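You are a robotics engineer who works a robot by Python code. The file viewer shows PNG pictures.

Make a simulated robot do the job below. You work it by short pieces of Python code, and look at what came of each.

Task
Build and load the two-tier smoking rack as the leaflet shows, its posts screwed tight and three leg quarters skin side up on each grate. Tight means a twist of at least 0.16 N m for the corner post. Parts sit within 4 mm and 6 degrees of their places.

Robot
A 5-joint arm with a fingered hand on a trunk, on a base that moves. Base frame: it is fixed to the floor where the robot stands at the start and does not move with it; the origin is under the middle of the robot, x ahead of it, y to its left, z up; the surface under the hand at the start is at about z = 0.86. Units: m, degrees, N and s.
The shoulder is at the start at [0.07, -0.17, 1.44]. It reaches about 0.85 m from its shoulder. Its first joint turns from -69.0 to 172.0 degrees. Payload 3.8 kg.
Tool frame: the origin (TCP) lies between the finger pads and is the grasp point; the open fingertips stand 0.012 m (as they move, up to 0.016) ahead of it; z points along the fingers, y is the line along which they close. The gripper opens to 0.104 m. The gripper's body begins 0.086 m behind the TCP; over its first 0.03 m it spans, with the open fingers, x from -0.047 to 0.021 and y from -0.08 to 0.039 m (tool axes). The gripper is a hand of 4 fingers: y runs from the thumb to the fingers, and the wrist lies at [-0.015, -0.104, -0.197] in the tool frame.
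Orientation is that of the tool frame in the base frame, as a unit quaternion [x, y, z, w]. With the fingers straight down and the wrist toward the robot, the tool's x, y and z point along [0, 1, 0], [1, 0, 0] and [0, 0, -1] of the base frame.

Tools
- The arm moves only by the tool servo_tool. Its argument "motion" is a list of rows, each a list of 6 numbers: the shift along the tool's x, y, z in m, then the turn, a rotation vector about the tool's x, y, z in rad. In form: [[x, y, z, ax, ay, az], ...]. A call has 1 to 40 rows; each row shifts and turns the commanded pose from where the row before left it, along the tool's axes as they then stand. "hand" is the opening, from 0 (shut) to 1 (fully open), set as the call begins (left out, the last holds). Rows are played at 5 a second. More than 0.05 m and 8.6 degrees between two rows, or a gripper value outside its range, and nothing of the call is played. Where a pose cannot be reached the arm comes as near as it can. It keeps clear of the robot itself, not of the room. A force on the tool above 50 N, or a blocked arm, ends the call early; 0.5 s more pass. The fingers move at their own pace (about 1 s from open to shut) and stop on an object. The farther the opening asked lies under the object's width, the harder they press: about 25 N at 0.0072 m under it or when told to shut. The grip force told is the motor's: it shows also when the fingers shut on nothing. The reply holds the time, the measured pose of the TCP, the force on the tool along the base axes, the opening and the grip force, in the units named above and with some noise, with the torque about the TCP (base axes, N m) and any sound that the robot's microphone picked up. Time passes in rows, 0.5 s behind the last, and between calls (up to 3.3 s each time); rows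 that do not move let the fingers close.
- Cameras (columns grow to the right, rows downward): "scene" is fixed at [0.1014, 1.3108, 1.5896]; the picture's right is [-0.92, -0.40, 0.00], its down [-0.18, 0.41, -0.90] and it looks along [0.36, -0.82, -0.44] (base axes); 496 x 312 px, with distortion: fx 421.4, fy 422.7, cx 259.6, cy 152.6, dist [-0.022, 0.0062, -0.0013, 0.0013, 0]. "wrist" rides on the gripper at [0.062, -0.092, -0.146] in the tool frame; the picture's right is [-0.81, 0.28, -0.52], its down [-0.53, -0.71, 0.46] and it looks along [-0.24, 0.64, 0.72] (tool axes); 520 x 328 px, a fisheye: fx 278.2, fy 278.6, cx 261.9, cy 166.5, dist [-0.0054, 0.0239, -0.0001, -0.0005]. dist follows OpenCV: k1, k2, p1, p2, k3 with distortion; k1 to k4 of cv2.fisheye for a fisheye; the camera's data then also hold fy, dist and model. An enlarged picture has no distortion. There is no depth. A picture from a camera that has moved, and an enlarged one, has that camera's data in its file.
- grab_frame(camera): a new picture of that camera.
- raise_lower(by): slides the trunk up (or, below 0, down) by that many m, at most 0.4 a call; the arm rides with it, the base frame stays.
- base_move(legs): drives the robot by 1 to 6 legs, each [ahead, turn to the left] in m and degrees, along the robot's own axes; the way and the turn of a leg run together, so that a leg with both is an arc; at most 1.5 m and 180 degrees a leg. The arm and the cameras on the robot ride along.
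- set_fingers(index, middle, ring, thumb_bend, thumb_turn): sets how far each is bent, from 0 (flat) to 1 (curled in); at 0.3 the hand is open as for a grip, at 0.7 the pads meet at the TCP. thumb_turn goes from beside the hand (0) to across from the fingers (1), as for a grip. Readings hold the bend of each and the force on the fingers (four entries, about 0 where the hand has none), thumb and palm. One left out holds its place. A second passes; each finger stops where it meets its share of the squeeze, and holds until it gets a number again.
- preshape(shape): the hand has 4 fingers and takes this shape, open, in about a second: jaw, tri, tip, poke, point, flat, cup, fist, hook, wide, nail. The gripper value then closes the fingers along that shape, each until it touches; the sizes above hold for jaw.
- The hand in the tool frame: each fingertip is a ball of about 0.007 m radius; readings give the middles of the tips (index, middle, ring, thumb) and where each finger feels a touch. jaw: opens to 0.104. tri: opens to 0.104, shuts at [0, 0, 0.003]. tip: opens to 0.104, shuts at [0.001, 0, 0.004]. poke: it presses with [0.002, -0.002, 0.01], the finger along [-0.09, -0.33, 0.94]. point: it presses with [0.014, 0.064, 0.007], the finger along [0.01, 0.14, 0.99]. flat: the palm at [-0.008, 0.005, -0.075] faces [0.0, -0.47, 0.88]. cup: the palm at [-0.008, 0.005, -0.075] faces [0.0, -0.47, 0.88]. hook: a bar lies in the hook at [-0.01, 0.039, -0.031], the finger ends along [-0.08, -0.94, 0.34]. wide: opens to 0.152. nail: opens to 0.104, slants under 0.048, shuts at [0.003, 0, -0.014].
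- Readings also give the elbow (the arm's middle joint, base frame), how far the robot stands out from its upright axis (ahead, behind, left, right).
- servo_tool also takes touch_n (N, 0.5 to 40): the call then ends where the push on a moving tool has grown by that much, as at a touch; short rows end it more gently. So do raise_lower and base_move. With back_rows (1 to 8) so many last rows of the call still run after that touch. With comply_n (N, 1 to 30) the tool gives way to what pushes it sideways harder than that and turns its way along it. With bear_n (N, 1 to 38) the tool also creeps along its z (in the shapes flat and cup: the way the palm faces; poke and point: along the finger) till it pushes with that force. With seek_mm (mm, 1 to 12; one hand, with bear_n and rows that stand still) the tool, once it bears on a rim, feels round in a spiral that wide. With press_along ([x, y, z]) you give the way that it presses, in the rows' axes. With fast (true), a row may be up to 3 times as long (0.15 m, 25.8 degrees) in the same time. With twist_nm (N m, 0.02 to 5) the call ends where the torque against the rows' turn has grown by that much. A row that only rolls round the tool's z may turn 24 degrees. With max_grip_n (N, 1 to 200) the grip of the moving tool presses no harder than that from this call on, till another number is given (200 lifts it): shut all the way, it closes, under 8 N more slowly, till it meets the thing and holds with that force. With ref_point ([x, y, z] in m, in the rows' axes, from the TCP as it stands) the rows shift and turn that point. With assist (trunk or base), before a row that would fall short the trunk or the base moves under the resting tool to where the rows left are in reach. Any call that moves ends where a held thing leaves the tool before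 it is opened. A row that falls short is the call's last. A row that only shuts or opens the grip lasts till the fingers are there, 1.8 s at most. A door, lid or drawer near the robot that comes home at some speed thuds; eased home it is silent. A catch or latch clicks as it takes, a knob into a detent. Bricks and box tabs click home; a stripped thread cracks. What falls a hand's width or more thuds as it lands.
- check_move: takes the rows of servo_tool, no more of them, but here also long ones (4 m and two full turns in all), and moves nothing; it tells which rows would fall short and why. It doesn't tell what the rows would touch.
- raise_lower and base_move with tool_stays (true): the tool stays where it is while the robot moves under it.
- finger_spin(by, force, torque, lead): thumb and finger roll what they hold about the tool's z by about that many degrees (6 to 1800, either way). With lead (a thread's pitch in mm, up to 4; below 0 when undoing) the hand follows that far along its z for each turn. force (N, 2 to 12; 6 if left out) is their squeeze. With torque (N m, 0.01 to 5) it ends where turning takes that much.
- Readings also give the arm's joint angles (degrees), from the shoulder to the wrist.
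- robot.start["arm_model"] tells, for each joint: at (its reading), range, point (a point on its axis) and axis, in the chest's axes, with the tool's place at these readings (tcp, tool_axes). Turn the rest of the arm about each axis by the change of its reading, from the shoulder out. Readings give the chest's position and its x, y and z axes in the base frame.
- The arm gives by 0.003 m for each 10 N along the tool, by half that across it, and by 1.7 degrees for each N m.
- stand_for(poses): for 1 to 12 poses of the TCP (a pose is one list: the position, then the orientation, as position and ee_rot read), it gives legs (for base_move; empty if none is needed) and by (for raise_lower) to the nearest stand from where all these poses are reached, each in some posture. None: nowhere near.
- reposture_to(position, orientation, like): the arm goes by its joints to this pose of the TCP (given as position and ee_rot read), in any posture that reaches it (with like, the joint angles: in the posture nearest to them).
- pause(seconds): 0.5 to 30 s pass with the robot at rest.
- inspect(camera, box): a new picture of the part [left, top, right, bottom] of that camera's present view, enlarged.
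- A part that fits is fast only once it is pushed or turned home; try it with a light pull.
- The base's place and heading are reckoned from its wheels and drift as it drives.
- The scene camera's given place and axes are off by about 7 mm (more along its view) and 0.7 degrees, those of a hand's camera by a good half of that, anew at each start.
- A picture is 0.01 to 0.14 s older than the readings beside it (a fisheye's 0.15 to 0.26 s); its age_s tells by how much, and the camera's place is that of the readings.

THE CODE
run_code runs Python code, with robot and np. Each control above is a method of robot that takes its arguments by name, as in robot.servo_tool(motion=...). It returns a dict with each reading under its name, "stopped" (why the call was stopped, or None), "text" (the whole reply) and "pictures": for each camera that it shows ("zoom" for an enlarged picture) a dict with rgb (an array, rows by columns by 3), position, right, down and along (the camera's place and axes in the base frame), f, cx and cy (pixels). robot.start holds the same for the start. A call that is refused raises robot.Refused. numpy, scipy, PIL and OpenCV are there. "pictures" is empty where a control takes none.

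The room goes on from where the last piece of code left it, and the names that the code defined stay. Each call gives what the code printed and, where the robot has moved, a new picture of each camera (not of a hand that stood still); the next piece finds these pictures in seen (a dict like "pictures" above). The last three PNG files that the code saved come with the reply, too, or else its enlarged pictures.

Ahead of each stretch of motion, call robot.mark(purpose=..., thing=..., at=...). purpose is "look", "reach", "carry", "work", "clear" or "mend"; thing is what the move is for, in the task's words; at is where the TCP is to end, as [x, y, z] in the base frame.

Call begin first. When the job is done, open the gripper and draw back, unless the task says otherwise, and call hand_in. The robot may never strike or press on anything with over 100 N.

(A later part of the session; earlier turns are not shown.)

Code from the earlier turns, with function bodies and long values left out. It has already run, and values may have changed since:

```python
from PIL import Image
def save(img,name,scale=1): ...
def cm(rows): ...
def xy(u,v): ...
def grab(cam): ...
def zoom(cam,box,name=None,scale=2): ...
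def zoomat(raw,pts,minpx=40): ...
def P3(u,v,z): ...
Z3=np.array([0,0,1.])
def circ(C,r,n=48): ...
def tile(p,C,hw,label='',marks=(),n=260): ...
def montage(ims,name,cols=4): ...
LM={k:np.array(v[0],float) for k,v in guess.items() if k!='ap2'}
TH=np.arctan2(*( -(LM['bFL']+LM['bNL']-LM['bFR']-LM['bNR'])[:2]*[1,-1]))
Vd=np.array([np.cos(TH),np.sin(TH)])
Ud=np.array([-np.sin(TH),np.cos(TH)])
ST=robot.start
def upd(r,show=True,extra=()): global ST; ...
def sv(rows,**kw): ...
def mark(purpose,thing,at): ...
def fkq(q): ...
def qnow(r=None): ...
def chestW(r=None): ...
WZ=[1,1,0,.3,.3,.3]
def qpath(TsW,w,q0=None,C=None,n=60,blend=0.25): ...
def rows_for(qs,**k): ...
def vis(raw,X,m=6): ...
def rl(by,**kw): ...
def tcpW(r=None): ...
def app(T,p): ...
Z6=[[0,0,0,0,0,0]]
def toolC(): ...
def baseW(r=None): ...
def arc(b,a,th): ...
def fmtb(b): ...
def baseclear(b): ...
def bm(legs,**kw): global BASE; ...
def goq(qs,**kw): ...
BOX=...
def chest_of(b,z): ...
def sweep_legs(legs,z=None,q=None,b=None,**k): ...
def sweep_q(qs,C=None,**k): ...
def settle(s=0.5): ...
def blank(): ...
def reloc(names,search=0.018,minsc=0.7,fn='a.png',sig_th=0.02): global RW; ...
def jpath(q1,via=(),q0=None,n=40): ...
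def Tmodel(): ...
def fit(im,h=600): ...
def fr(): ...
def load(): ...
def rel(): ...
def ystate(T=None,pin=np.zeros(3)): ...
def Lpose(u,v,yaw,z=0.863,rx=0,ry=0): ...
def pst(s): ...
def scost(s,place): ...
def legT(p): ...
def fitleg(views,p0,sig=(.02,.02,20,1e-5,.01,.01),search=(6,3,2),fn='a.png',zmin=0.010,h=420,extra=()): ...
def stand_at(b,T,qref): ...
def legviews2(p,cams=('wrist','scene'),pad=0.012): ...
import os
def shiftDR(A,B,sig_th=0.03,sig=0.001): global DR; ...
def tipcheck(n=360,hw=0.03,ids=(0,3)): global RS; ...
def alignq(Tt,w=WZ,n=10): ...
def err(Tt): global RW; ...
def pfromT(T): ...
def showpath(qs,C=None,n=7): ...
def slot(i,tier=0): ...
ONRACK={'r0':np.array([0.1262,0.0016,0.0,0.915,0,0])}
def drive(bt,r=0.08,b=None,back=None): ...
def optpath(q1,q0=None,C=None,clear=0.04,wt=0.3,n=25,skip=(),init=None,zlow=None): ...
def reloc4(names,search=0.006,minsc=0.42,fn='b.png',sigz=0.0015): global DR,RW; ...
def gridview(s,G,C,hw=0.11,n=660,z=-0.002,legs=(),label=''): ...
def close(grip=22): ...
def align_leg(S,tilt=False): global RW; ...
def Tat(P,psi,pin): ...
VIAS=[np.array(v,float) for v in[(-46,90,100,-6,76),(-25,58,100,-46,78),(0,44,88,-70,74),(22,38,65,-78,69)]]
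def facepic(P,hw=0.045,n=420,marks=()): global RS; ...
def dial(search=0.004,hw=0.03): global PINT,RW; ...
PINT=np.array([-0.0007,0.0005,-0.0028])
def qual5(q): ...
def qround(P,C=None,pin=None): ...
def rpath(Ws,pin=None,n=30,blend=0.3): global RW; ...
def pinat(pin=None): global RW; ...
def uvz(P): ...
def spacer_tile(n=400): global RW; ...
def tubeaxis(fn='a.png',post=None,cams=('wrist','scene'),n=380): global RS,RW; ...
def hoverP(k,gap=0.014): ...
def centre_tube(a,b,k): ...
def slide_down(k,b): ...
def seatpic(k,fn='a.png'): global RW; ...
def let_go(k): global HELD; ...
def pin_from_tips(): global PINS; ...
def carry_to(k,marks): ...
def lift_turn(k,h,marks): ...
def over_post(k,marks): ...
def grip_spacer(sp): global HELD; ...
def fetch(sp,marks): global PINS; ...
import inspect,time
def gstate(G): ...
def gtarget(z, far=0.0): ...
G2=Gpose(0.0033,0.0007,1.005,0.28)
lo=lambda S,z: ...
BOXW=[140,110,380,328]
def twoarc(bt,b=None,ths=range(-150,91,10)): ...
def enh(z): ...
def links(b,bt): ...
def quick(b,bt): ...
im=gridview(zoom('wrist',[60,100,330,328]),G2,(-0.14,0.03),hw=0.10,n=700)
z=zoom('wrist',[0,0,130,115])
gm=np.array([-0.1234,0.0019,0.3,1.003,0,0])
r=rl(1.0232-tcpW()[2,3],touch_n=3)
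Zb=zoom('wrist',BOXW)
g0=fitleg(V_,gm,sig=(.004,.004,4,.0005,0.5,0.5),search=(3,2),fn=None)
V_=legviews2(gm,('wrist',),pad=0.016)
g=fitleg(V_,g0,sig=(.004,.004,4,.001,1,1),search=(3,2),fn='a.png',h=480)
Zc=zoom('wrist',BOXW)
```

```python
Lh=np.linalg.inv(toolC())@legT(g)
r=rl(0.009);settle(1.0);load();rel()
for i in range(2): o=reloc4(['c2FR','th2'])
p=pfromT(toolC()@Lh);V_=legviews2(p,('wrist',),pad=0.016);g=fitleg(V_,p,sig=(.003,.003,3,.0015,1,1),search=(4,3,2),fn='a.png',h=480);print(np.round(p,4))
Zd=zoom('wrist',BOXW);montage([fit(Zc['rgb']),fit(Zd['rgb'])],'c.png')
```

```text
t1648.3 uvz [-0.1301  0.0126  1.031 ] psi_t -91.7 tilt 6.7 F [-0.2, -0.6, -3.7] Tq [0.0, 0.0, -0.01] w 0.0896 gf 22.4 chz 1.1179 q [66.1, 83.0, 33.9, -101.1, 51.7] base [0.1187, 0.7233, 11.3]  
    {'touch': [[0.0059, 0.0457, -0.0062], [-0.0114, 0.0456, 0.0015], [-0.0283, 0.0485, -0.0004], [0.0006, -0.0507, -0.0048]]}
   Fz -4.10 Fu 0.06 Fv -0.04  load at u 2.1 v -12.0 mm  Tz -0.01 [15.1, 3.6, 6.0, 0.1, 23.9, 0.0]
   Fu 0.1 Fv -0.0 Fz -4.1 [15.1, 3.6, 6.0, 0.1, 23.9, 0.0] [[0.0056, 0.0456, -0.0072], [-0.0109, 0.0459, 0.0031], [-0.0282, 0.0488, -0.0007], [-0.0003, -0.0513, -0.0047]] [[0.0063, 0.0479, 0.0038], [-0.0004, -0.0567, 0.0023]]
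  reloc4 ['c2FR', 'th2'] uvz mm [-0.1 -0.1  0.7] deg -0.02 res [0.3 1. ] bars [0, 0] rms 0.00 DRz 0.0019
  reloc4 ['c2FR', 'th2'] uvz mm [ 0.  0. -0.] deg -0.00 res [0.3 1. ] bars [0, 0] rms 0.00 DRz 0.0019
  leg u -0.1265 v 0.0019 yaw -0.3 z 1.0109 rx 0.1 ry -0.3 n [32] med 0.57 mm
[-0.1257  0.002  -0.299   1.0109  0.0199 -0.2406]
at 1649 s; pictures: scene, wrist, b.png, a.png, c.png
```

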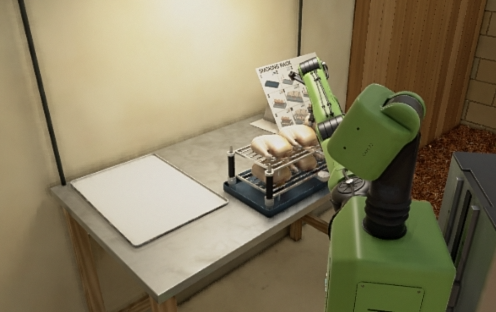

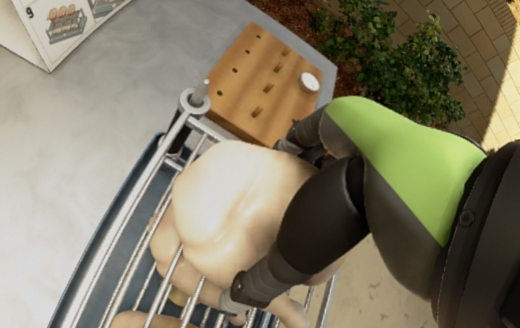

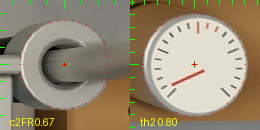

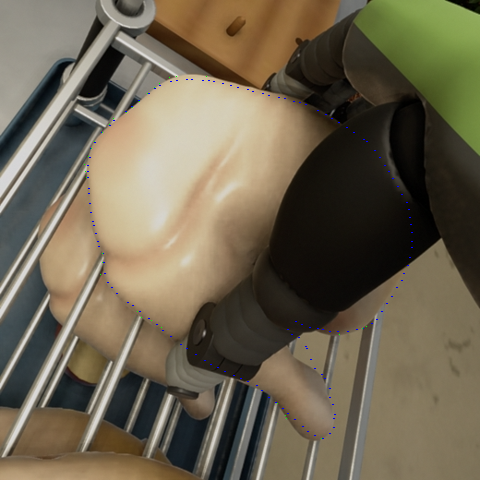

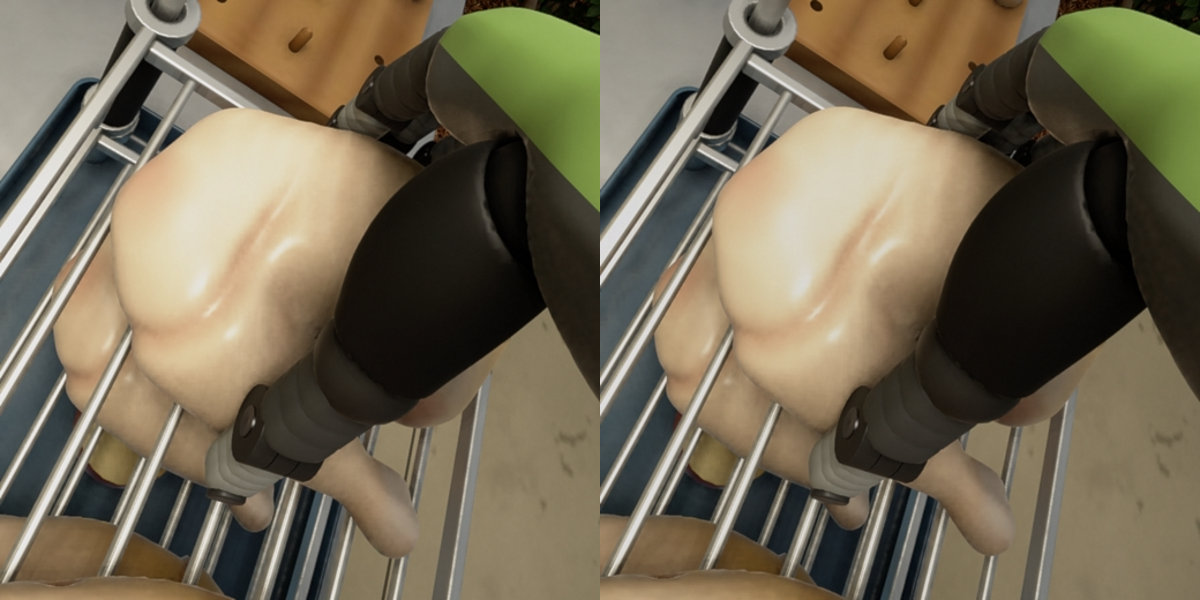

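```python
Lh=np.linalg.inv(toolC())@legT(0.5*(g+p)+[-0.0002,0,0,0,0,0])
S3=Lpose(-0.1221,0.0016,0.9,z=1.003);Tt=align_leg(S3);qs=alignq(Tt);assert pfromT(chestW()@fkq(qs[-1])@np.linalg.inv(Tmodel())@toolC()@Lh)[3]>1.007
r=goq(qs);settle()
for i in range(2): o=reloc4(['c2FR','th2'])
p=pfromT(toolC()@Lh);print(np.round(p,4));assert np.hypot(p[0]+0.1221,p[1]-0.0016)<0.0013
r=rl(1.0032-p[3],touch_n=7);print(r['stopped']);settle();load();rel()
for i in range(2): o=reloc4(['c2FR','th2'])
p=pfromT(toolC()@Lh);V_=legviews2(p,('wrist',),pad=0.016);g=fitleg(V_,p,sig=(.003,.003,3,.0015,0.5,0.5),search=(3,2),fn='a.png',h=480);print(np.round(p,4))
```

```text
shift mm [ 4.3 -0.2] dz 0.0090 q [  66.6   83.2   35.9 -102.6   50.4]
t1650.0 uvz [-0.1253  0.0118  1.0399] psi_t -90.7 tilt 6.6 F [0.2, 0.2, -4.2] Tq [-0.02, -0.04, 0.01] w 0.089 gf 21.2 chz 1.1179 q [66.6, 83.1, 35.7, -102.4, 50.7] base [0.1186, 0.7233, 11.3]  
    {'touch': [[0.006, 0.0455, -0.0074], [-0.0105, 0.0456, 0.0029], [-0.0283, 0.0474, -0.0006], [-0.0006, -0.0508, -0.0059]], "joints allow a turn about the tool's z of": [0.0, 0.0]}
  reloc4 ['c2FR', 'th2'] uvz mm [ 0.7 -1.4 -1. ] deg 0.01 res [0.2 0.5] bars [0, 0] rms 0.00 DRz 0.0009
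  reloc4 ['c2FR', 'th2'] uvz mm [-0. -0. -0.] deg 0.01 res [0.2 0.5] bars [0, 0] rms 0.00 DRz 0.0009
[-0.1216  0.0024  0.778   1.0199  0.2378 -0.4084]
t1652.1 uvz [-0.1258  0.0104  1.0246] psi_t -90.7 tilt 6.5 F [-0.2, 0.5, -2.2] Tq [0.1, 0.0, 0.0] w 0.0949 gf 21.6 chz 1.1018 q [66.6, 83.1, 35.8, -102.6, 50.7] base [0.1186, 0.7233, 11.3]  
    {'touch': [[0.0064, 0.044, -0.0069], [-0.0117, 0.0446, 0.0018], [-0.028, 0.0478, -0.0017], [-0.0003, -0.0505, -0.0055]]}
None
   Fz -0.83 Fu -0.79 Fv 0.80  load at u -69.5 v 49.2 mm  Tz 0.01 [14.5, 3.3, 4.7, 0.0, 21.5, 0.0]
   Fu -0.8 Fv 0.8 Fz -0.8 [14.5, 3.3, 4.7, 0.0, 21.5, 0.0] [[0.0061, 0.045, -0.0077], [-0.0117, 0.0462, 0.0028], [-0.0278, 0.048, -0.0011], [0.0001, -0.0506, -0.0058]] [[0.0063, 0.0479, 0.0038], [0.0003, -0.0583, 0.0019]]
  reloc4 ['c2FR', 'th2'] uvz mm [ 0.9  0.  -0.4] deg 0.08 res [0.1 0.3] bars [0, 0] rms 0.00 DRz 0.0004
  reloc4 ['c2FR', 'th2'] uvz mm [ 0. -0.  0.] deg 0.01 res [0.1 0.3] bars [0, 0] rms 0.00 DRz 0.0005
  leg u -0.1198 v 0.0017 yaw 0.5 z 1.0058 rx 0.2 ry -0.3 n [42] med 0.67 mm
[-0.1199  0.0016  0.7939  1.0055  0.1479 -0.2824]
at 1653 s; pictures: scene, wrist, b.png, a.png
```

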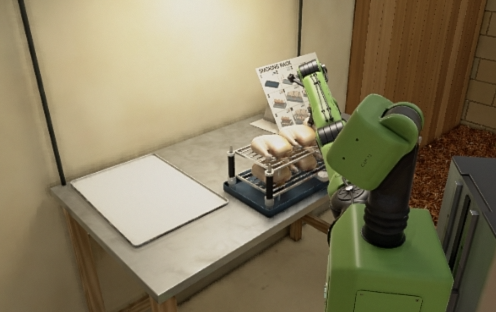

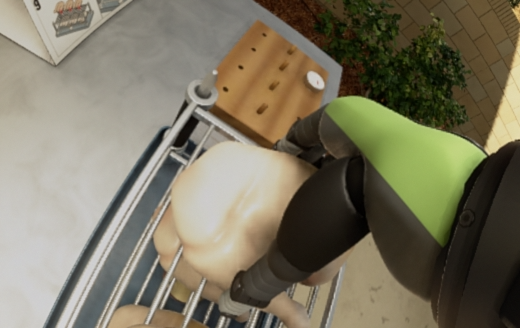

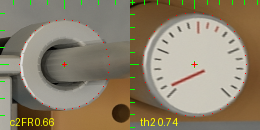

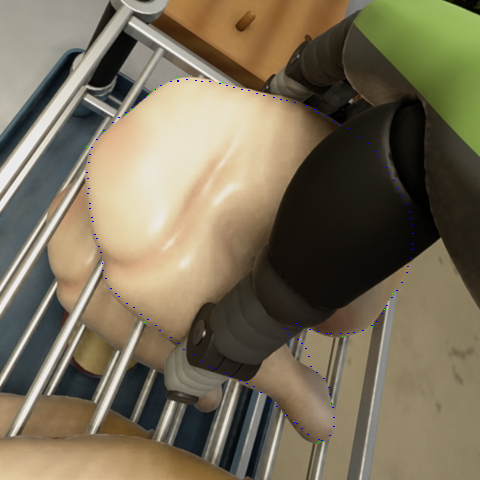

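```python
mark('clear','leg quarter',P3(-0.126,0.01,1.13))
r=sv(Z6*2,hand=0,max_grip_n=2);rel()
r=sv(Z6*4,hand=0.755);rel();settle()
for i in range(2): o=reloc4(['c2FR','th2'])
V_=legviews2(g,('wrist',),pad=0.016);g=fitleg(V_,np.r_[g[:3],1.004,0,0],sig=(.003,.003,3,.001,0.5,0.5),search=(3,2),fn='a.png',h=480)
```

```text
t1653.5 uvz [-0.1248  0.01    1.0242] psi_t -90.7 tilt 6.7 F [1.0, -0.1, -1.6] Tq [0.06, -0.02, -0.01] w 0.0976 gf 3.1 chz 1.1018 q [66.7, 83.1, 35.8, -102.6, 50.6] base [0.1186, 0.7233, 11.3]  
    {'mean force': [0.8, -0.87, -1.04], 'touch': [[0.007, 0.0457, -0.0062], None, [-0.0288, 0.0484, -0.0012], [0.0014, -0.0512, -0.0063]], "joints allow a turn about the tool's z of": [0.0, 0.0]}
   Fu -0.4 Fv 1.1 Fz -1.0 [4.1, 0.1, 2.1, 0.0, 6.3, 0.1] [[0.007, 0.0457, -0.0062], None, [-0.0288, 0.0484, -0.0012], [0.0014, -0.0512, -0.0063]] [[0.006, 0.0504, 0.0038], [0.0006, -0.0582, 0.0016]]
t1655.4 uvz [-0.1244  0.0098  1.0231] psi_t -90.6 tilt 6.5 F [-0.7, -0.3, -0.3] Tq [0.01, -0.03, -0.04] w 0.1114 gf 0.0 chz 1.1018 q [66.5, 83.1, 35.7, -102.5, 50.7] base [0.1186, 0.7233, 11.3]  
    {'mean force': [-0.12, -0.08, 0.15], "joints allow a turn about the tool's z of": [0.0, 0.0]}
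   Fu -0.1 Fv -0.1 Fz 0.1 [0.0, 0.0, 0.0, 0.0, 0.0, 0.1] None [[0.0061, 0.0623, 0.002], [0.0, -0.0647, -0.0004]]
  reloc4 ['c2FR', 'th2'] uvz mm [ 0.1 -0.  -0.1] deg 0.00 res [0.1 0.2] bars [0, 0] rms 0.00 DRz 0.0003
  reloc4 ['c2FR', 'th2'] uvz mm [ 0. -0. -0.] deg -0.00 res [0.1 0.2] bars [0, 0] rms 0.00 DRz 0.0003
  leg u -0.1206 v 0.0015 yaw 0.9 z 1.0041 rx 0.0 ry -0.0 n [35] med 0.70 mm
at 1656 s; pictures: scene, wrist, b.png, a.png
```

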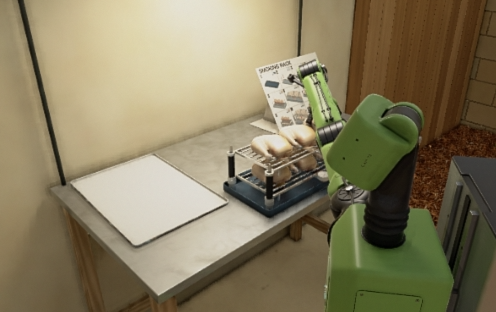

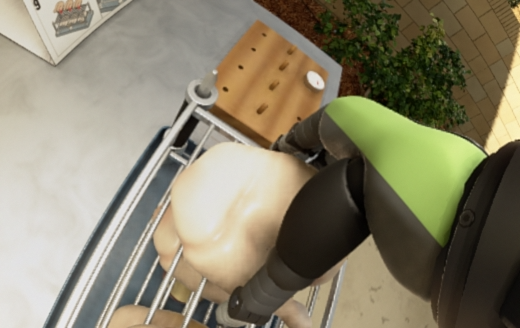

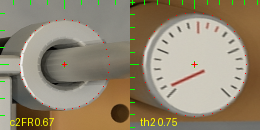

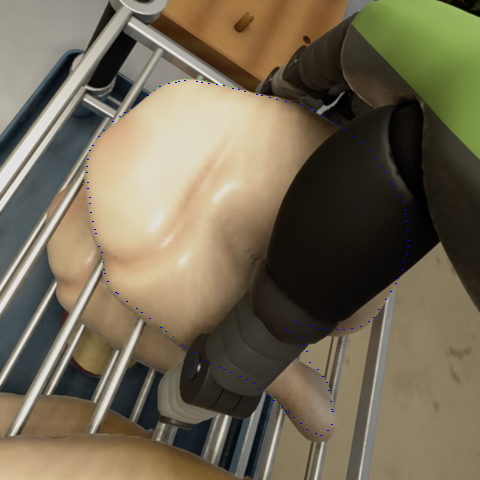

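```python
r=rl(0.04,touch_n=4);print(r['stopped']);r=rl(1.485-ST['chest position'][2]);settle()
for i in range(2): o=reloc4(['c2FR','c2NR','c2FL','Tab2','th2'],bars=(G2,[(-0.07,-0.05)]))
ims=[]
for i in(1,2):
    Si=slot(i,1);V_=legviews2(pfromT(Si),('wrist',),pad=0.016);g=fitleg(V_,pfromT(Si),sig=(.004,.004,4,.0003,1,1),search=(4,3,2),fn='t.png',h=500);ims.append(Image.open('t.png').copy());print(np.round(pfromT(Si),4))
os.remove('t.png');montage(ims,'a.png')
ONRACK['u2']=np.r_[g[:3],1.003,0,0];BOX['uleg2']=(-0.177,-0.064,-0.07,0.072,1.063)
print(PINT)
```

```text
t1658.9 uvz [-0.1247  0.0098  1.0619] psi_t -90.6 tilt 6.5 F [0.0, 0.0, -0.7] Tq [-0.03, 0.01, 0.02] w 0.1114 gf 0.1 chz 1.1405 q [66.5, 83.1, 35.7, -102.5, 50.7] base [0.1186, 0.7233, 11.3]  
None
t1663.3 uvz [-0.1261  0.0092  1.4069] psi_t -90.5 tilt 6.5 F [0.1, 0.6, 0.7] Tq [-0.01, 0.01, -0.04] w 0.1114 gf 0.0 chz 1.4844 q [66.7, 83.2, 35.7, -102.4, 50.5] base [0.1186, 0.7233, 11.3]  
  reloc4 ['c2FR', 'c2NR', 'th2'] uvz mm [-2.9  0.8 -0.1] deg -0.11 res [0.3 0.1 0.3] bars [0, 0] rms 0.00 DRz 0.0002
  reloc4 ['c2FR', 'c2NR', 'th2'] uvz mm [-0.   0.3 -0.1] deg -0.07 res [0.4 0.2 0.3] bars [1, 0] rms 0.17 DRz 0.0002
  leg u 0.0038 v 0.0008 yaw 0.0 z 1.0081 rx -0.1 ry -1.5 n [127] med 0.38 mm
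[0.0029 0.0003 0.45   1.003  0.     0.    ]
  leg u -0.1214 v 0.0017 yaw 1.0 z 1.0030 rx -0.1 ry -0.0 n [106] med 0.62 mm
[-0.1211  0.001   0.45    1.003   0.      0.    ]
[-0.0023  0.0006 -0.0028]
at 1664 s; pictures: scene, wrist, b.png, a.png
```

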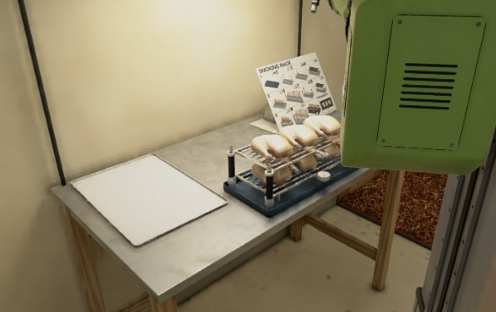

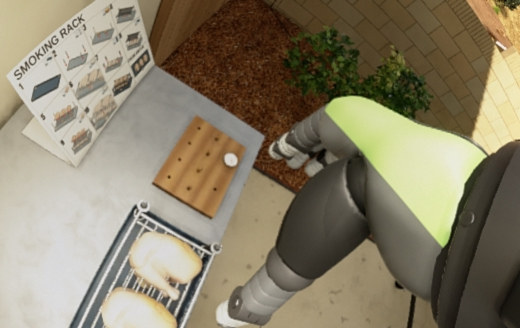

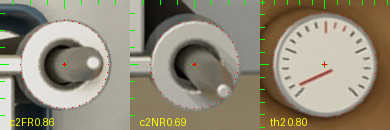

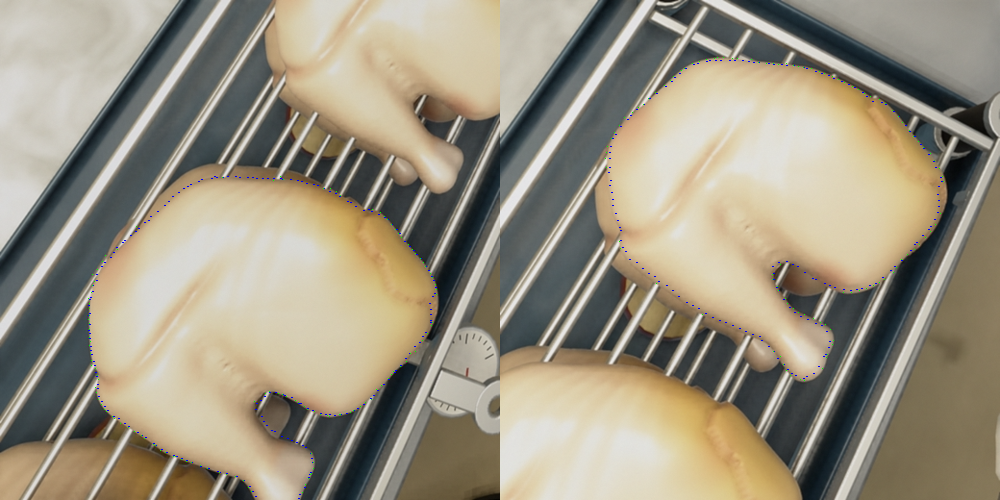

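```python
PINT=np.array([-0.0005,0.0005,-0.0028]);HELD=np.zeros((0,3))
PD=LM['Tab2']+0.0147*Z3;res=[]
for psi in(90,100):
    Tk=Tat(LM['th2'],psi,PINT);Tq=Tat(PD,psi-0.4,PINT)
    for u in np.arange(-0.24,0.02,0.04):
        for v in(-0.62,-0.58,-0.54):
            K_=[];P_=[]
            for h in range(0,91,6):
                b=np.r_[xy(u,v),TH+np.radians(h)]
                if min(baseclear(b))<0.05: continue
                if h<50:
                    k=stand_at(b,Tk,np.array([-58,110,85,35,50.]))
                    if k and k['c']>0.05 and k['z']<1.42: K_.append(k)
                if h>35:
                    p=stand_at(b,Tq,np.array([-55,112,110,0,70.]))
                    if p and p['c']>0.05 and p['z']<1.42: P_.append(p)
            if K_ and P_:
                c,k,p=min([(scost(k,0)+scost(p,1)+0.3*np.radians(abs(p['h']-k['h']))+0.002*np.linalg.norm(k['q']-p['q']),i,j) for i,k in enumerate(K_) for j,p in enumerate(P_)]);res.append((c+0.5*abs(u-0.417),psi,K_[k],P_[p]))
res.sort(key=lambda a:a[0])
for c,psi,k,p in res[:6]: print('%.2f psi %d'%(c,psi),'\n   ',pst(k),'\n   ',pst(p))
blank()
```

```text
1.19 psi 90 
    base(-0.240,-0.620) h36 z1.310 q[-61, 99, 71, 49, 52] p[0.32, -0.53, -0.42] clr0.151 dq/cm 3.3 dz 0.9 room 5.1cm 
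    base(-0.240,-0.620) h66 z1.388 q[-50, 110, 113, -8, 92] p[0.42, -0.35, -0.37] clr0.097 dq/cm 3.4 dz 0.9 room 13.4cm
1.20 psi 90 
    base(-0.200,-0.620) h29 z1.276 q[-60, 105, 68, 55, 53] p[0.35, -0.53, -0.38] clr0.151 dq/cm 3.6 dz 1.1 room 5.6cm 
    base(-0.200,-0.620) h59 z1.375 q[-49, 114, 116, -7, 90] p[0.42, -0.33, -0.36] clr0.097 dq/cm 3.5 dz 1.0 room 12.2cm
1.22 psi 100 
    base(-0.240,-0.620) h29 z1.265 q[-61, 111, 71, 56, 50] p[0.37, -0.5, -0.37] clr0.150 dq/cm 3.5 dz 1.1 room 4.5cm 
    base(-0.240,-0.620) h66 z1.385 q[-50, 111, 109, 2, 85] p[0.42, -0.35, -0.37] clr0.093 dq/cm 3.1 dz 1.0 room 14.2cm
1.22 psi 90 
    base(-0.160,-0.620) h29 z1.267 q[-61, 103, 60, 62, 51] p[0.33, -0.56, -0.37] clr0.151 dq/cm 3.9 dz 1.3 room 4.6cm 
    base(-0.160,-0.620) h54 z1.361 q[-48, 117, 118, -5, 89] p[0.42, -0.31, -0.34] clr0.097 dq/cm 3.6 dz 1.1 room 11.3cm
1.25 psi 90 
    base(-0.240,-0.580) h29 z1.314 q[-61, 103, 81, 42, 51] p[0.34, -0.48, -0.42] clr0.151 dq/cm 3.1 dz 0.8 room 4.6cm 
    base(-0.240,-0.580) h66 z1.382 q[-50, 111, 121, -16, 93] p[0.41, -0.32, -0.37] clr0.097 dq/cm 3.9 dz 1.0 room 9.7cm
1.25 psi 100 
    base(-0.200,-0.620) h24 z1.222 q[-59, 116, 67, 63, 51] p[0.41, -0.49, -0.33] clr0.150 dq/cm 4.0 dz 1.5 room 5.2cm 
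    base(-0.200,-0.620) h59 z1.371 q[-49, 115, 112, 3, 83] p[0.42, -0.33, -0.35] clr0.093 dq/cm 3.2 dz 1.1 room 12.7cm
at 1664 s; pictures: z.png
```

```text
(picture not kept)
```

```python
psi=90;Tk=Tat(LM['th2'],psi,PINT);bt=np.r_[xy(-0.2,-0.62),TH+np.radians(28)]
L=drive(bt,back=True);b=sweep_legs(L);k=stand_at(b,Tk,np.array([-60,106,68,55,52.]));print(pst(k))
mark('reach','thermometer',Tk[:3,3])
t0=time.time();Cb=chest_of(b,1.485)
qsH=optpath(k['q'],C=Cb,init=jpath(k['q'],via=VIAS[::-1]),wt=0.3,clear=0.07);print(time.time()-t0);showpath(qsH,C=Cb,n=11);sweep_q(qsH,C=Cb);print(len(rows_for(qsH)));blank()
```

```text
legs [[-0.086, 61.279], [-0.466, 0.0], [-0.1, -71.517]] -> uv [-0.2  -0.62] head_t 28.0 base/column clear [0.2384 0.2756]
  clearance [('hand', 'wall', 0.192), ('hand', 'leaflet', 0.227), ('arm', 'wall', 0.239), ('arm', 'leaflet', 0.313)]
base(-0.200,-0.620) h28 z1.264 q[-59, 107, 69, 55, 54] p[0.37, -0.52, -0.37] clr0.151 dq/cm 3.6 dz 1.2 room 6.2cm
19.63297152519226
    [  -0.852   -0.091    1.407 -100.879   -6.55 ] tilt 7 [  67.   83.   36. -102.   50.]
    [ -0.84   -0.04    1.364 -96.578   1.429] tilt 3 [ 57.  78.  36. -95.  55.]
    [ -0.823   0.012   1.299 -88.212  10.484] tilt 11 [ 44.  71.  37. -85.  60.]
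    [ -0.804   0.056   1.231 -75.215  18.686] tilt 19 [ 31.  66.  41. -72.  65.]
    [ -0.778   0.087   1.171 -57.017  24.952] tilt 26 [ 16.  63.  47. -56.  69.]
    [ -0.743   0.099   1.126 -34.192  27.513] tilt 29 [ -0.  64.  54. -37.  72.]
    [-0.697  0.087  1.099 -8.891 24.952] tilt 28 [-16.  68.  60. -17.  73.]
    [-0.643  0.059  1.088 16.317 17.955] tilt 23 [-30.  75.  64.   3.  72.]
    [-0.587  0.025  1.091 40.821  9.404] tilt 16 [-42.  85.  67.  22.  68.]
    [-0.533 -0.01   1.102 65.367  2.51 ] tilt 9 [-51.  96.  68.  39.  62.]
    [-0.482 -0.049  1.116 90.    -0.   ] tilt 0 [-59. 107.  69.  55.  54.]
  clearance [('hand', 'leaflet', 0.127), ('hand', 'board', 0.185), ('hand', 'table', 0.187), ('hand', 'th2', 0.19)]
36
at 1664 s; pictures: z.png
```

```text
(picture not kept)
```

```python
r=bm(L);print(r['stopped'],r.get('cut short'))
upd(robot.preshape(shape='tri'))
k=stand_at(baseW(),Tk,k['q']);print(pst(k))
qs=optpath(k['q'],init=qsH+np.linspace(0,1,len(qsH))[:,None]*(k['q']-qsH[-1]),wt=0.3,clear=0.07);c=sweep_q(qs);rows=rows_for(qs);print(len(rows),cm(rows));blank()
```

```text
t1672.6 uvz [-0.8606 -0.1364  1.4069] psi_t -103.0 tilt 6.6 F [-0.2, 0.4, 0.3] Tq [0.0, -0.01, -0.01] w 0.1114 gf 0.1 chz 1.4841 q [66.7, 83.2, 35.9, -102.7, 50.5] base [-0.1755, 0.1822, -1.2]  
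uv [-0.1902 -0.6408] head_t 25.9
None None
t1673.5 uvz [-0.8607 -0.1364  1.4069] psi_t -103.0 tilt 6.6 F [0.3, -0.1, 1.2] Tq [0.0, 0.02, 0.03] w 0.1036 gf 0.2 chz 1.4852 q [66.6, 83.2, 35.9, -102.7, 50.5] base [-0.1755, 0.1822, -1.2]  
base(-0.192,-0.642) h25 z1.219 q[-57, 112, 65, 61, 58] p[0.41, -0.52, -0.32] clr0.151 dq/cm 4.1 dz 1.5 room 7.5cm
  clearance [('hand', 'leaflet', 0.155), ('hand', 'table', 0.215), ('hand', 'board', 0.219), ('hand', 'PNR', 0.228)]
36 every row is in reach
fingertips at the last pose, as now bent (base frame): [[0.242, -0.29, 1.157], [0.257, -0.297, 1.156], [0.241, -0.363, 1.21], [0.195, -0.399, 1.158]]
at 1673 s; pictures: scene, wrist, z.png
```

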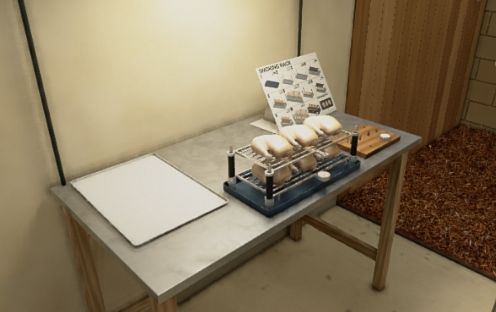

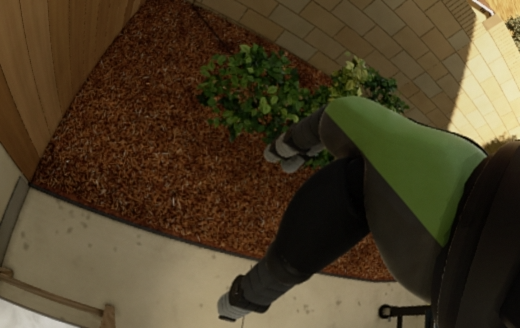

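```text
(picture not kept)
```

```python
r=sv(rows,hand=0.56);print(r['stopped'],np.round(qnow()-k['q'],1));assert abs(qnow()-k['q']).max()<4
r=rl(Tk[2,3]+0.13-tcpW()[2,3]);settle()
RW=grab('wrist');print({k_:bool(vis(RW,LM[k_],10)) for k_ in('c2NL','c2FL','c2NR','c2FR','Tab2','thL','th2')})
ims=[]
for k_ in('th2','c2NR','c2FR','Tab2','thL'):
    if vis(RW,LM[k_],0):
        z=zoomat(RW,circ(LM[k_],0.07),minpx=30);ims.append(tile(z,LM[k_],0.05,k_,[],n=330))
montage(ims,'a.png',5);montage(tipcheck(hw=0.05),'b.png')
```

```text
t1681.5 uvz [-0.4809 -0.0491  1.1607] psi_t 90.3 tilt 0.2 F [-0.2, 0.6, -0.2] Tq [0.02, -0.01, 0.02] w 0.0584 gf 0.0 chz 1.4855 q [-56.7, 112.2, 64.9, 60.9, 57.8] base [-0.1755, 0.1821, -1.2]  
    {"joints allow a turn about the tool's z of": [0.0, 0.0]}
None [-0.1  0.1  0.1 -0.1 -0.1]
t1683.7 uvz [-0.481  -0.0499  1.0253] psi_t 90.0 tilt 0.2 F [0.4, -0.2, -0.6] Tq [0.01, 0.04, -0.01] w 0.0584 gf 0.0 chz 1.3508 q [-56.6, 112.1, 65.0, 60.7, 57.8] base [-0.1755, 0.1821, -1.2]  
{'c2NL': False, 'c2FL': True, 'c2NR': True, 'c2FR': True, 'Tab2': False, 'thL': True, 'th2': True}
at 1684 s; pictures: scene, wrist, a.png, b.png
```

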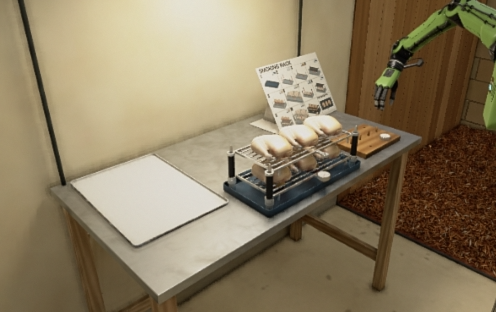

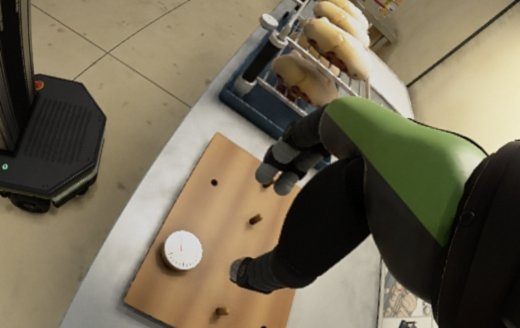

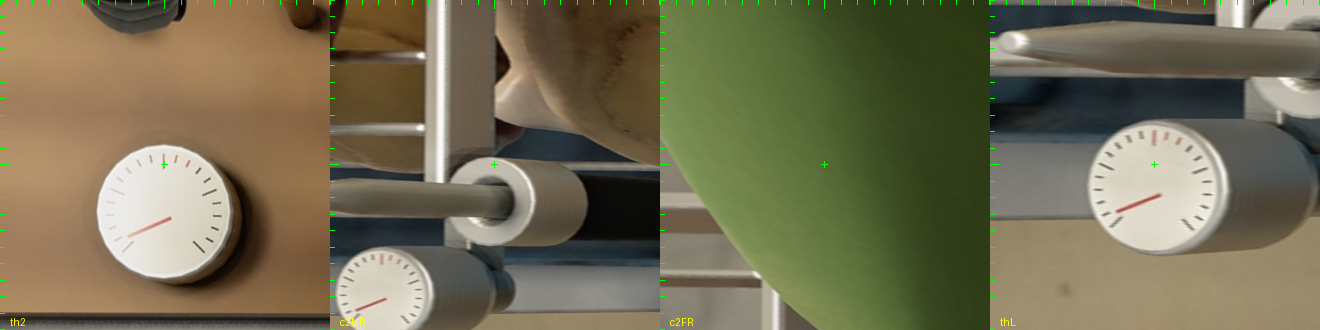

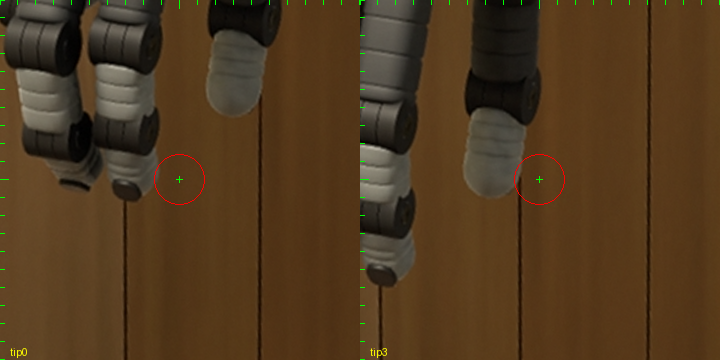

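```python
A=[];B=[];sc_=0.1/330
for k_,(x,y) in {'th2':(164,212),'c2NR':(160,201),'thL':(165,188)}.items():
    B.append(LM[k_][:2]);A.append(LM[k_][:2]-(x-164.5)*sc_*Ud-(y-164.5)*sc_*Vd)
shiftDR(A,B)
for i in range(2): o=reloc4(['th2','c2NR','thL'])
print(fmtb(baseW()))
qs=alignq(Tk);c=sweep_q(qs);r=goq(qs);e=err(Tk)
r=rl(e[2]+0.035);settle()
for i in range(2): o=reloc4(['th2','thL'])
e=err(Tk);fr();montage(tipcheck(hw=0.04)+[Image.open('b.png')],'a.png')
```

```text
shift uv mm [-0.5 10.9] deg 0.81 res mm [ 0.1  0.1 -0.1  1.   0.  -1.3]
  reloc4 ['th2', 'c2NR', 'thL'] uvz mm [-0.4 -0.3  0.1] deg -0.02 res [0.2 0.7 0.8] bars [0, 0] rms 0.00 DRz 0.0003
  reloc4 ['th2', 'c2NR', 'thL'] uvz mm [-0. -0. -0.] deg -0.00 res [0.2 0.7 0.8] bars [0, 0] rms 0.00 DRz 0.0003
uv [-0.1991 -0.632 ] head_t 26.7
  shift mm [ -1.6 -15.4] dz -0.0224 q [-57.9 110.2  67.9  57.   56.3]
  clearance [('hand', 'th2', 0.094), ('hand', 'board', 0.109), ('hand', 'table', 0.128), ('arm', 'th2', 0.165)]
t1685.4 uvz [-0.482  -0.05    1.0018] psi_t 90.3 tilt 0.3 F [0.0, 0.3, 0.0] Tq [0.01, -0.02, -0.01] w 0.0584 gf 0.0 chz 1.3472 q [-57.7, 110.3, 67.5, 57.9, 56.3] base [-0.1755, 0.1821, -1.2]  
    {"joints allow a turn about the tool's z of": [0.0, 0.0]}
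  to go uvz mm [  -0.1    1.2 -107.7] rot(u,v,z) [-0.2 -0.2 -0.5]
t1686.8 uvz [-0.4832 -0.0499  0.9297] psi_t 90.1 tilt 0.1 F [-0.3, 0.7, -0.4] Tq [-0.02, -0.01, 0.0] w 0.0584 gf 0.0 chz 1.2765 q [-57.7, 110.2, 67.5, 57.7, 56.4] base [-0.1755, 0.1821, -1.2]  
  reloc4 ['th2'] uvz mm [ 0.9  1.3 -0.3] deg 0.00 res [0.] bars [0, 0] rms 0.00 DRz 0.0000
  reloc4 ['th2'] uvz mm [0.2 0.2 0. ] deg 0.00 res [0.] bars [0, 0] rms 0.00 DRz 0.0000
  to go uvz mm [  0.6  -1.2 -35.2] rot(u,v,z) [-0.2 -0.1 -0.2]
   bend [0.48, 0.47, 0.95, 0.48, 1.0] ff [0.0, 0.1, 0.1, 0.1, 0.0, 0.0] 
   tips [[0.0088, 0.0362, 0.0034], [-0.0088, 0.037, 0.0031], [-0.0245, -0.0068, -0.0546], [-0.0002, -0.0375, 0.0033]] 
   touch None
at 1687 s; pictures: scene, wrist, b.png, a.png
```

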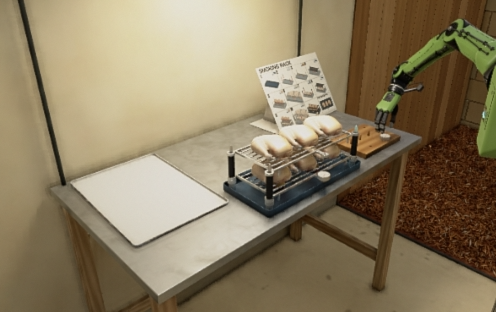

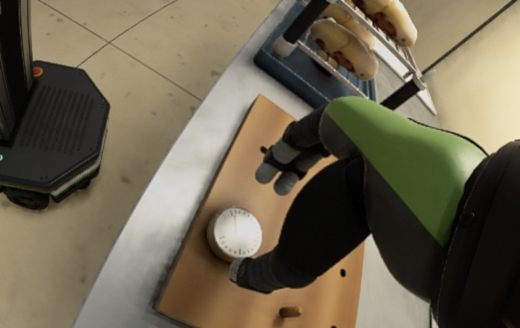

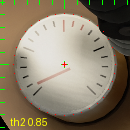

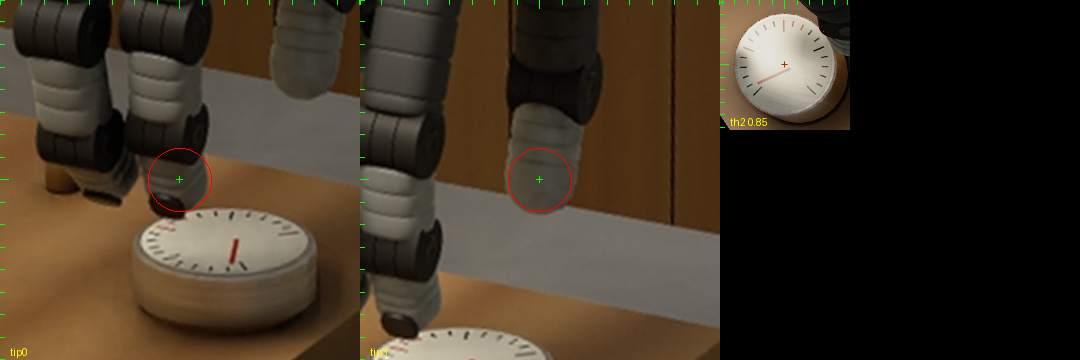

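```python
r=rl(e[2]+0.0003,touch_n=3);print(r['stopped']);settle();rel()
for i in range(2): o=reloc4(['th2'],fn=None)
e=err(Tk);assert abs(e[2])<0.002
r=sv(Z6*5,hand=0,max_grip_n=8);rel();fr()
RW=grab('wrist');PINT=app(np.linalg.inv(toolC()),LM['th2']);print(np.round(PINT*1e3,1));im=dial();montage([im,facepic(LM['th2'],marks=[LM['th2']])],'a.png')
```

```text
t1690.0 uvz [-0.4826 -0.0493  0.8948] psi_t 90.0 tilt 0.1 F [0.4, 1.0, 1.3] Tq [0.02, -0.04, 0.02] w 0.0584 gf 0.0 chz 1.2444 q [-57.8, 110.1, 67.7, 57.2, 56.3] base [-0.1755, 0.1821, -1.2]  
None
   Fu -0.1 Fv 0.7 Fz 0.1 [0.1, 0.1, 0.0, 0.0, 0.1, 0.0] None [[0.0088, 0.0362, 0.0034], [-0.0002, -0.0375, 0.0033]]
  reloc4 ['th2'] uvz mm [ 0.2  1.1 -0. ] deg -0.00 res [0.] bars [0, 0] rms 0.00 DRz 0.0000
  reloc4 ['th2'] uvz mm [-0.  0. -0.] deg -0.00 res [0.] bars [0, 0] rms 0.00 DRz 0.0000
  to go uvz mm [ 0.6 -0.5 -0.9] rot(u,v,z) [-0.   0.1 -0.1]
t1692.9 uvz [-0.4824 -0.0483  0.8946] psi_t 90.0 tilt 0.1 F [0.6, 0.0, 0.5] Tq [-0.04, -0.02, -0.03] w 0.0346 gf 7.8 chz 1.2443 q [-57.9, 110.1, 67.8, 57.1, 56.3] base [-0.1755, 0.1821, -1.2]  
    {'mean force': [0.12, -0.07, -0.03], 'touch': [[0.0056, 0.0192, 0.0044], [-0.0069, 0.0185, 0.0042], None, [0.0, -0.021, 0.0034]], "joints allow a turn about the tool's z of": [0.0, 0.0]}
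   Fu -0.0 Fv 0.1 Fz -0.0 [3.5, 4.2, 0.0, 0.0, 7.3, 0.0] [[0.0056, 0.0192, 0.0044], [-0.0069, 0.0185, 0.0042], None, [0.0, -0.021, 0.0034]] [[0.0077, 0.0241, 0.0035], [0.0001, -0.0269, 0.0037]]
   bend [0.57, 0.57, 1.0, 0.56, 1.0] ff [3.5, 4.2, 0.0, 0.0, 7.3, 0.0] 
   tips [[0.0077, 0.0241, 0.0035], [-0.0086, 0.0235, 0.004], [-0.0249, -0.0055, -0.0635], [0.0001, -0.0269, 0.0037]] 
   touch [[0.0056, 0.0192, 0.0044], [-0.0069, 0.0185, 0.0042], None, [0.0, -0.021, 0.0034]]
[-0.1  1.  -1.9]
  dial uvz [-0.4827 -0.0485  0.8978] r 20.6 sc 0.67 pin [-0.3 -0.  -1.9]
at 1693 s; pictures: scene, wrist, a.png
```

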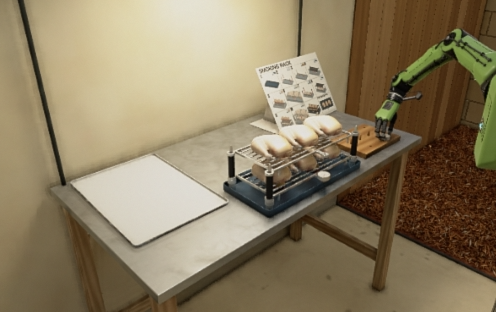

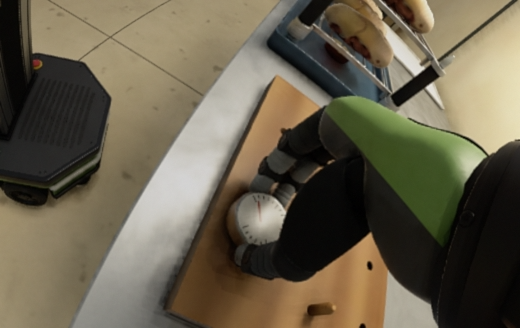

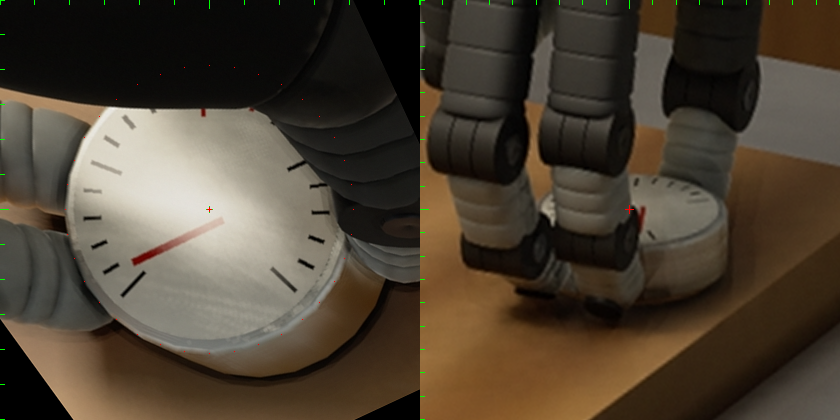

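```python
Tq=Tat(PD,psi-0.4,PINT);mark('carry','thermometer',Tq[:3,3])
r=rl(0.02,touch_n=8);print(r['stopped']);rel();assert not r['stopped']
r=rl(1.455-ST['chest position'][2]);settle();rel()
im=dial();im.save('a.png')
HELD=np.array([PINT+[0.02*np.cos(a),0.02*np.sin(a),0.012] for a in np.linspace(0,6.28,12)]+[PINT+[0,0,0.027]])
Tq=Tat(PD,psi-0.4,PINT)
for th in(28,32,36,40):
    b=sweep_legs([[0,th]]);p=stand_at(b,Tq,np.array([-49,114,116,-7,90.]));print(pst(p))
```

```text
t1694.7 uvz [-0.4814 -0.0481  0.9142] psi_t 90.1 tilt 0.1 F [0.4, -0.4, -0.7] Tq [0.0, 0.01, 0.04] w 0.0348 gf 7.8 chz 1.2612 q [-57.8, 110.2, 67.7, 57.5, 56.4] base [-0.1755, 0.1821, -1.2]  
    {'touch': [[0.0061, 0.0187, 0.0043], [-0.0066, 0.0193, 0.004], None, [-0.0006, -0.0211, 0.0031]]}
None
   Fu -0.2 Fv 0.5 Fz -0.7 [3.5, 4.2, 0.1, 0.0, 7.2, 0.0] [[0.0061, 0.0187, 0.0043], [-0.0066, 0.0193, 0.004], None, [-0.0006, -0.0211, 0.0031]] [[0.0077, 0.0241, 0.0035], [0.0001, -0.0269, 0.0037]]
t1697.4 uvz [-0.4818 -0.0467  1.107 ] psi_t 90.1 tilt 0.1 F [0.8, 0.3, -1.0] Tq [0.05, 0.04, 0.01] w 0.0348 gf 7.6 chz 1.4554 q [-57.8, 110.2, 67.7, 57.3, 56.4] base [-0.1755, 0.1821, -1.2]  
    {'touch': [[0.006, 0.0192, 0.0036], [-0.0069, 0.0199, 0.0035], None, [-0.0007, -0.0204, 0.0033]]}
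   Fu -0.2 Fv 0.0 Fz -0.4 [4.1, 3.4, 0.1, 0.0, 7.1, 0.0] [[0.0058, 0.0188, 0.0037], [-0.0069, 0.0188, 0.0043], None, [0.0, -0.0209, 0.0031]] [[0.0077, 0.0241, 0.0035], [0.0016, -0.0261, 0.0029]]
  dial uvz [-0.4809 -0.048   1.1099] r 20.1 sc 0.59 pin [ 0.4  0.5 -1.9]
  legs [[0, 28]] -> uv [-0.1969 -0.6283] head_t 54.7 base/column clear [0.316  0.4027]
  clearance [('held', 'uleg2', 0.021), ('hand', 'uleg2', 0.035), ('hand', 'uleg1', 0.049), ('hand', 'PFR', 0.067)]
base(-0.197,-0.628) h54 z1.325 q[-44, 124, 116, -2, 97] p[0.45, -0.3, -0.31] clr0.097 dq/cm 3.9 dz 1.3 room 8.6cm
  legs [[0, 32]] -> uv [-0.1969 -0.6283] head_t 58.7 base/column clear [0.3158 0.3964]
  clearance [('held', 'uleg2', 0.021), ('hand', 'uleg2', 0.035), ('hand', 'uleg1', 0.035), ('hand', 'PFR', 0.067)]
base(-0.197,-0.628) h58 z1.367 q[-48, 116, 114, -4, 91] p[0.43, -0.33, -0.35] clr0.097 dq/cm 3.5 dz 1.0 room 12.2cm
  legs [[0, 36]] -> uv [-0.1969 -0.6283] head_t 62.7 base/column clear [0.3159 0.3905]
  clearance [('held', 'uleg2', 0.021), ('hand', 'uleg2', 0.035), ('hand', 'uleg1', 0.035), ('held', 'uleg1', 0.038)]
base(-0.197,-0.628) h62 z1.401 q[-51, 107, 112, -5, 86] p[0.41, -0.36, -0.38] clr0.097 dq/cm 3.3 dz 0.9 room 13.7cm
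  legs [[0, 40]] -> uv [-0.1969 -0.6283] head_t 66.7 base/column clear [0.3153 0.385 ]
  clearance [('held', 'uleg1', 0.021), ('held', 'uleg2', 0.021), ('hand', 'uleg2', 0.035), ('hand', 'uleg1', 0.035)]
base(-0.197,-0.628) h66 z1.432 q[-53, 100, 109, -6, 81] p[0.38, -0.38, -0.41] clr0.097 dq/cm 3.1 dz 0.8 room 14.9cm
at 1698 s; pictures: scene, wrist, a.png
```

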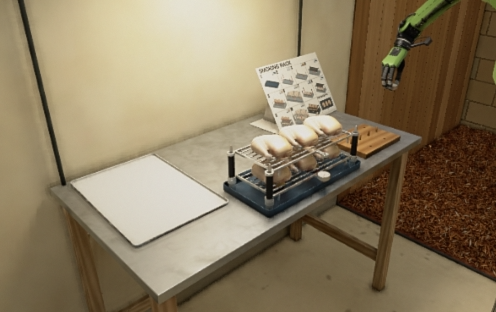

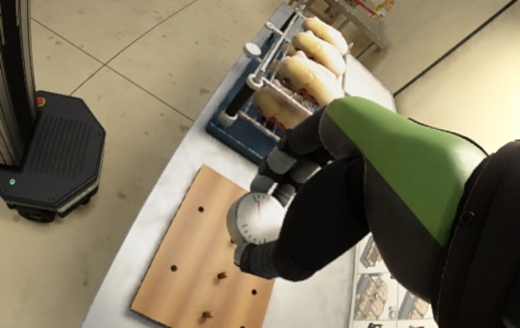

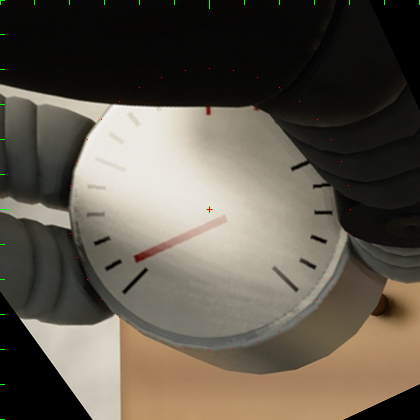

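```python
legs=[[0,32]];p=stand_at(arc(baseW(),0,32),Tq,np.array([-49,114,116,-7,90.]))
qs=qpath([chestW()@fkq(p['q'])],WZ,n=30);print(np.round(qs[-1]-p['q'],1));showpath(qs,n=5);c=sweep_q(qs);sweep_legs(legs,q=p['q']);assert c>0.035
r=goq(qs,step=0.025);print(r['stopped']);r=bm(legs);print(r['stopped']);settle();rel()
o=reloc(['c2NL','Tab2','thL','c2FL'],fn='b.png',minsc=0.55,search=0.022);print(fmtb(baseW()));e=err(Tq)
```

```text
[-0.  0.  0. -0.  0.]
    [-0.48  -0.047  1.109 90.048  0.112] tilt 0 [-58. 110.  68.  57.  56.]
    [-0.435 -0.059  1.086 82.216  0.083] tilt 0 [-55. 109.  80.  42.  63.]
    [-0.391 -0.07   1.077 74.384  0.056] tilt 0 [-53. 109.  91.  27.  70.]
    [-0.346 -0.082  1.083 66.551  0.032] tilt 0 [-51. 110. 102.  12.  79.]
    [-0.295 -0.095  1.106 57.6    0.007] tilt 0 [-48. 116. 114.  -4.  91.]
  clearance [('hand', 'uleg2', 0.054), ('hand', 'PNR', 0.059), ('hand', 'rack', 0.079), ('hand', 'SNR', 0.088)]
  legs [[0, 32]] -> uv [-0.1969 -0.6283] head_t 58.7 base/column clear [0.3158 0.3964]
  clearance [('held', 'uleg2', 0.025), ('hand', 'uleg2', 0.032), ('hand', 'uleg1', 0.032), ('hand', 'uleg0', 0.033)]
t1700.4 uvz [-0.296  -0.0941  1.1071] psi_t 57.8 tilt 0.4 F [0.3, 1.1, -0.2] Tq [-0.02, 0.0, 0.0] w 0.0341 gf 7.8 chz 1.4563 q [-48.3, 115.8, 114.5, -4.4, 91.5] base [-0.1755, 0.1822, -1.2]  
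    {'touch': [[0.0052, 0.0194, 0.004], [-0.0066, 0.0187, 0.0042], None, [0.0003, -0.0211, 0.0033]], "joints allow a turn about the tool's z of": [10.0, 0.0]}
None
t1702.5 uvz [-0.0062 -0.1211  1.1069] psi_t 88.9 tilt 0.1 F [0.1, 0.5, 0.1] Tq [-0.01, -0.02, 0.0] w 0.0341 gf 7.8 chz 1.4553 q [-48.2, 115.8, 114.5, -4.3, 91.4] base [-0.1695, 0.1839, 29.8]  
    {'touch': [[0.0068, 0.0194, 0.0047], [-0.0065, 0.0183, 0.0044], None, [-0.0008, -0.021, 0.003]]}
uv [-0.1992 -0.6281] head_t 57.9
None
   Fu -0.0 Fv 0.0 Fz -0.2 [4.0, 3.2, 0.1, 0.1, 7.5, 0.0] [[0.0069, 0.0187, 0.0041], [-0.0072, 0.0193, 0.0037], None, [-0.0008, -0.0211, 0.0031]] [[0.0089, 0.0229, 0.0043], [-0.0006, -0.0259, 0.0026]]
  using ['Tab2', 'thL']
reloc shift mm [-1.4  4.4] deg -0.00 res mm [-0.2  0.6  0.2 -0.6]
uv [-0.1954 -0.6311] head_t 57.8
  to go uvz mm [  4.1  -0.3 -89.4] rot(u,v,z) [0.1 0.  0.5]
at 1703 s; pictures: scene, wrist, b.png
```

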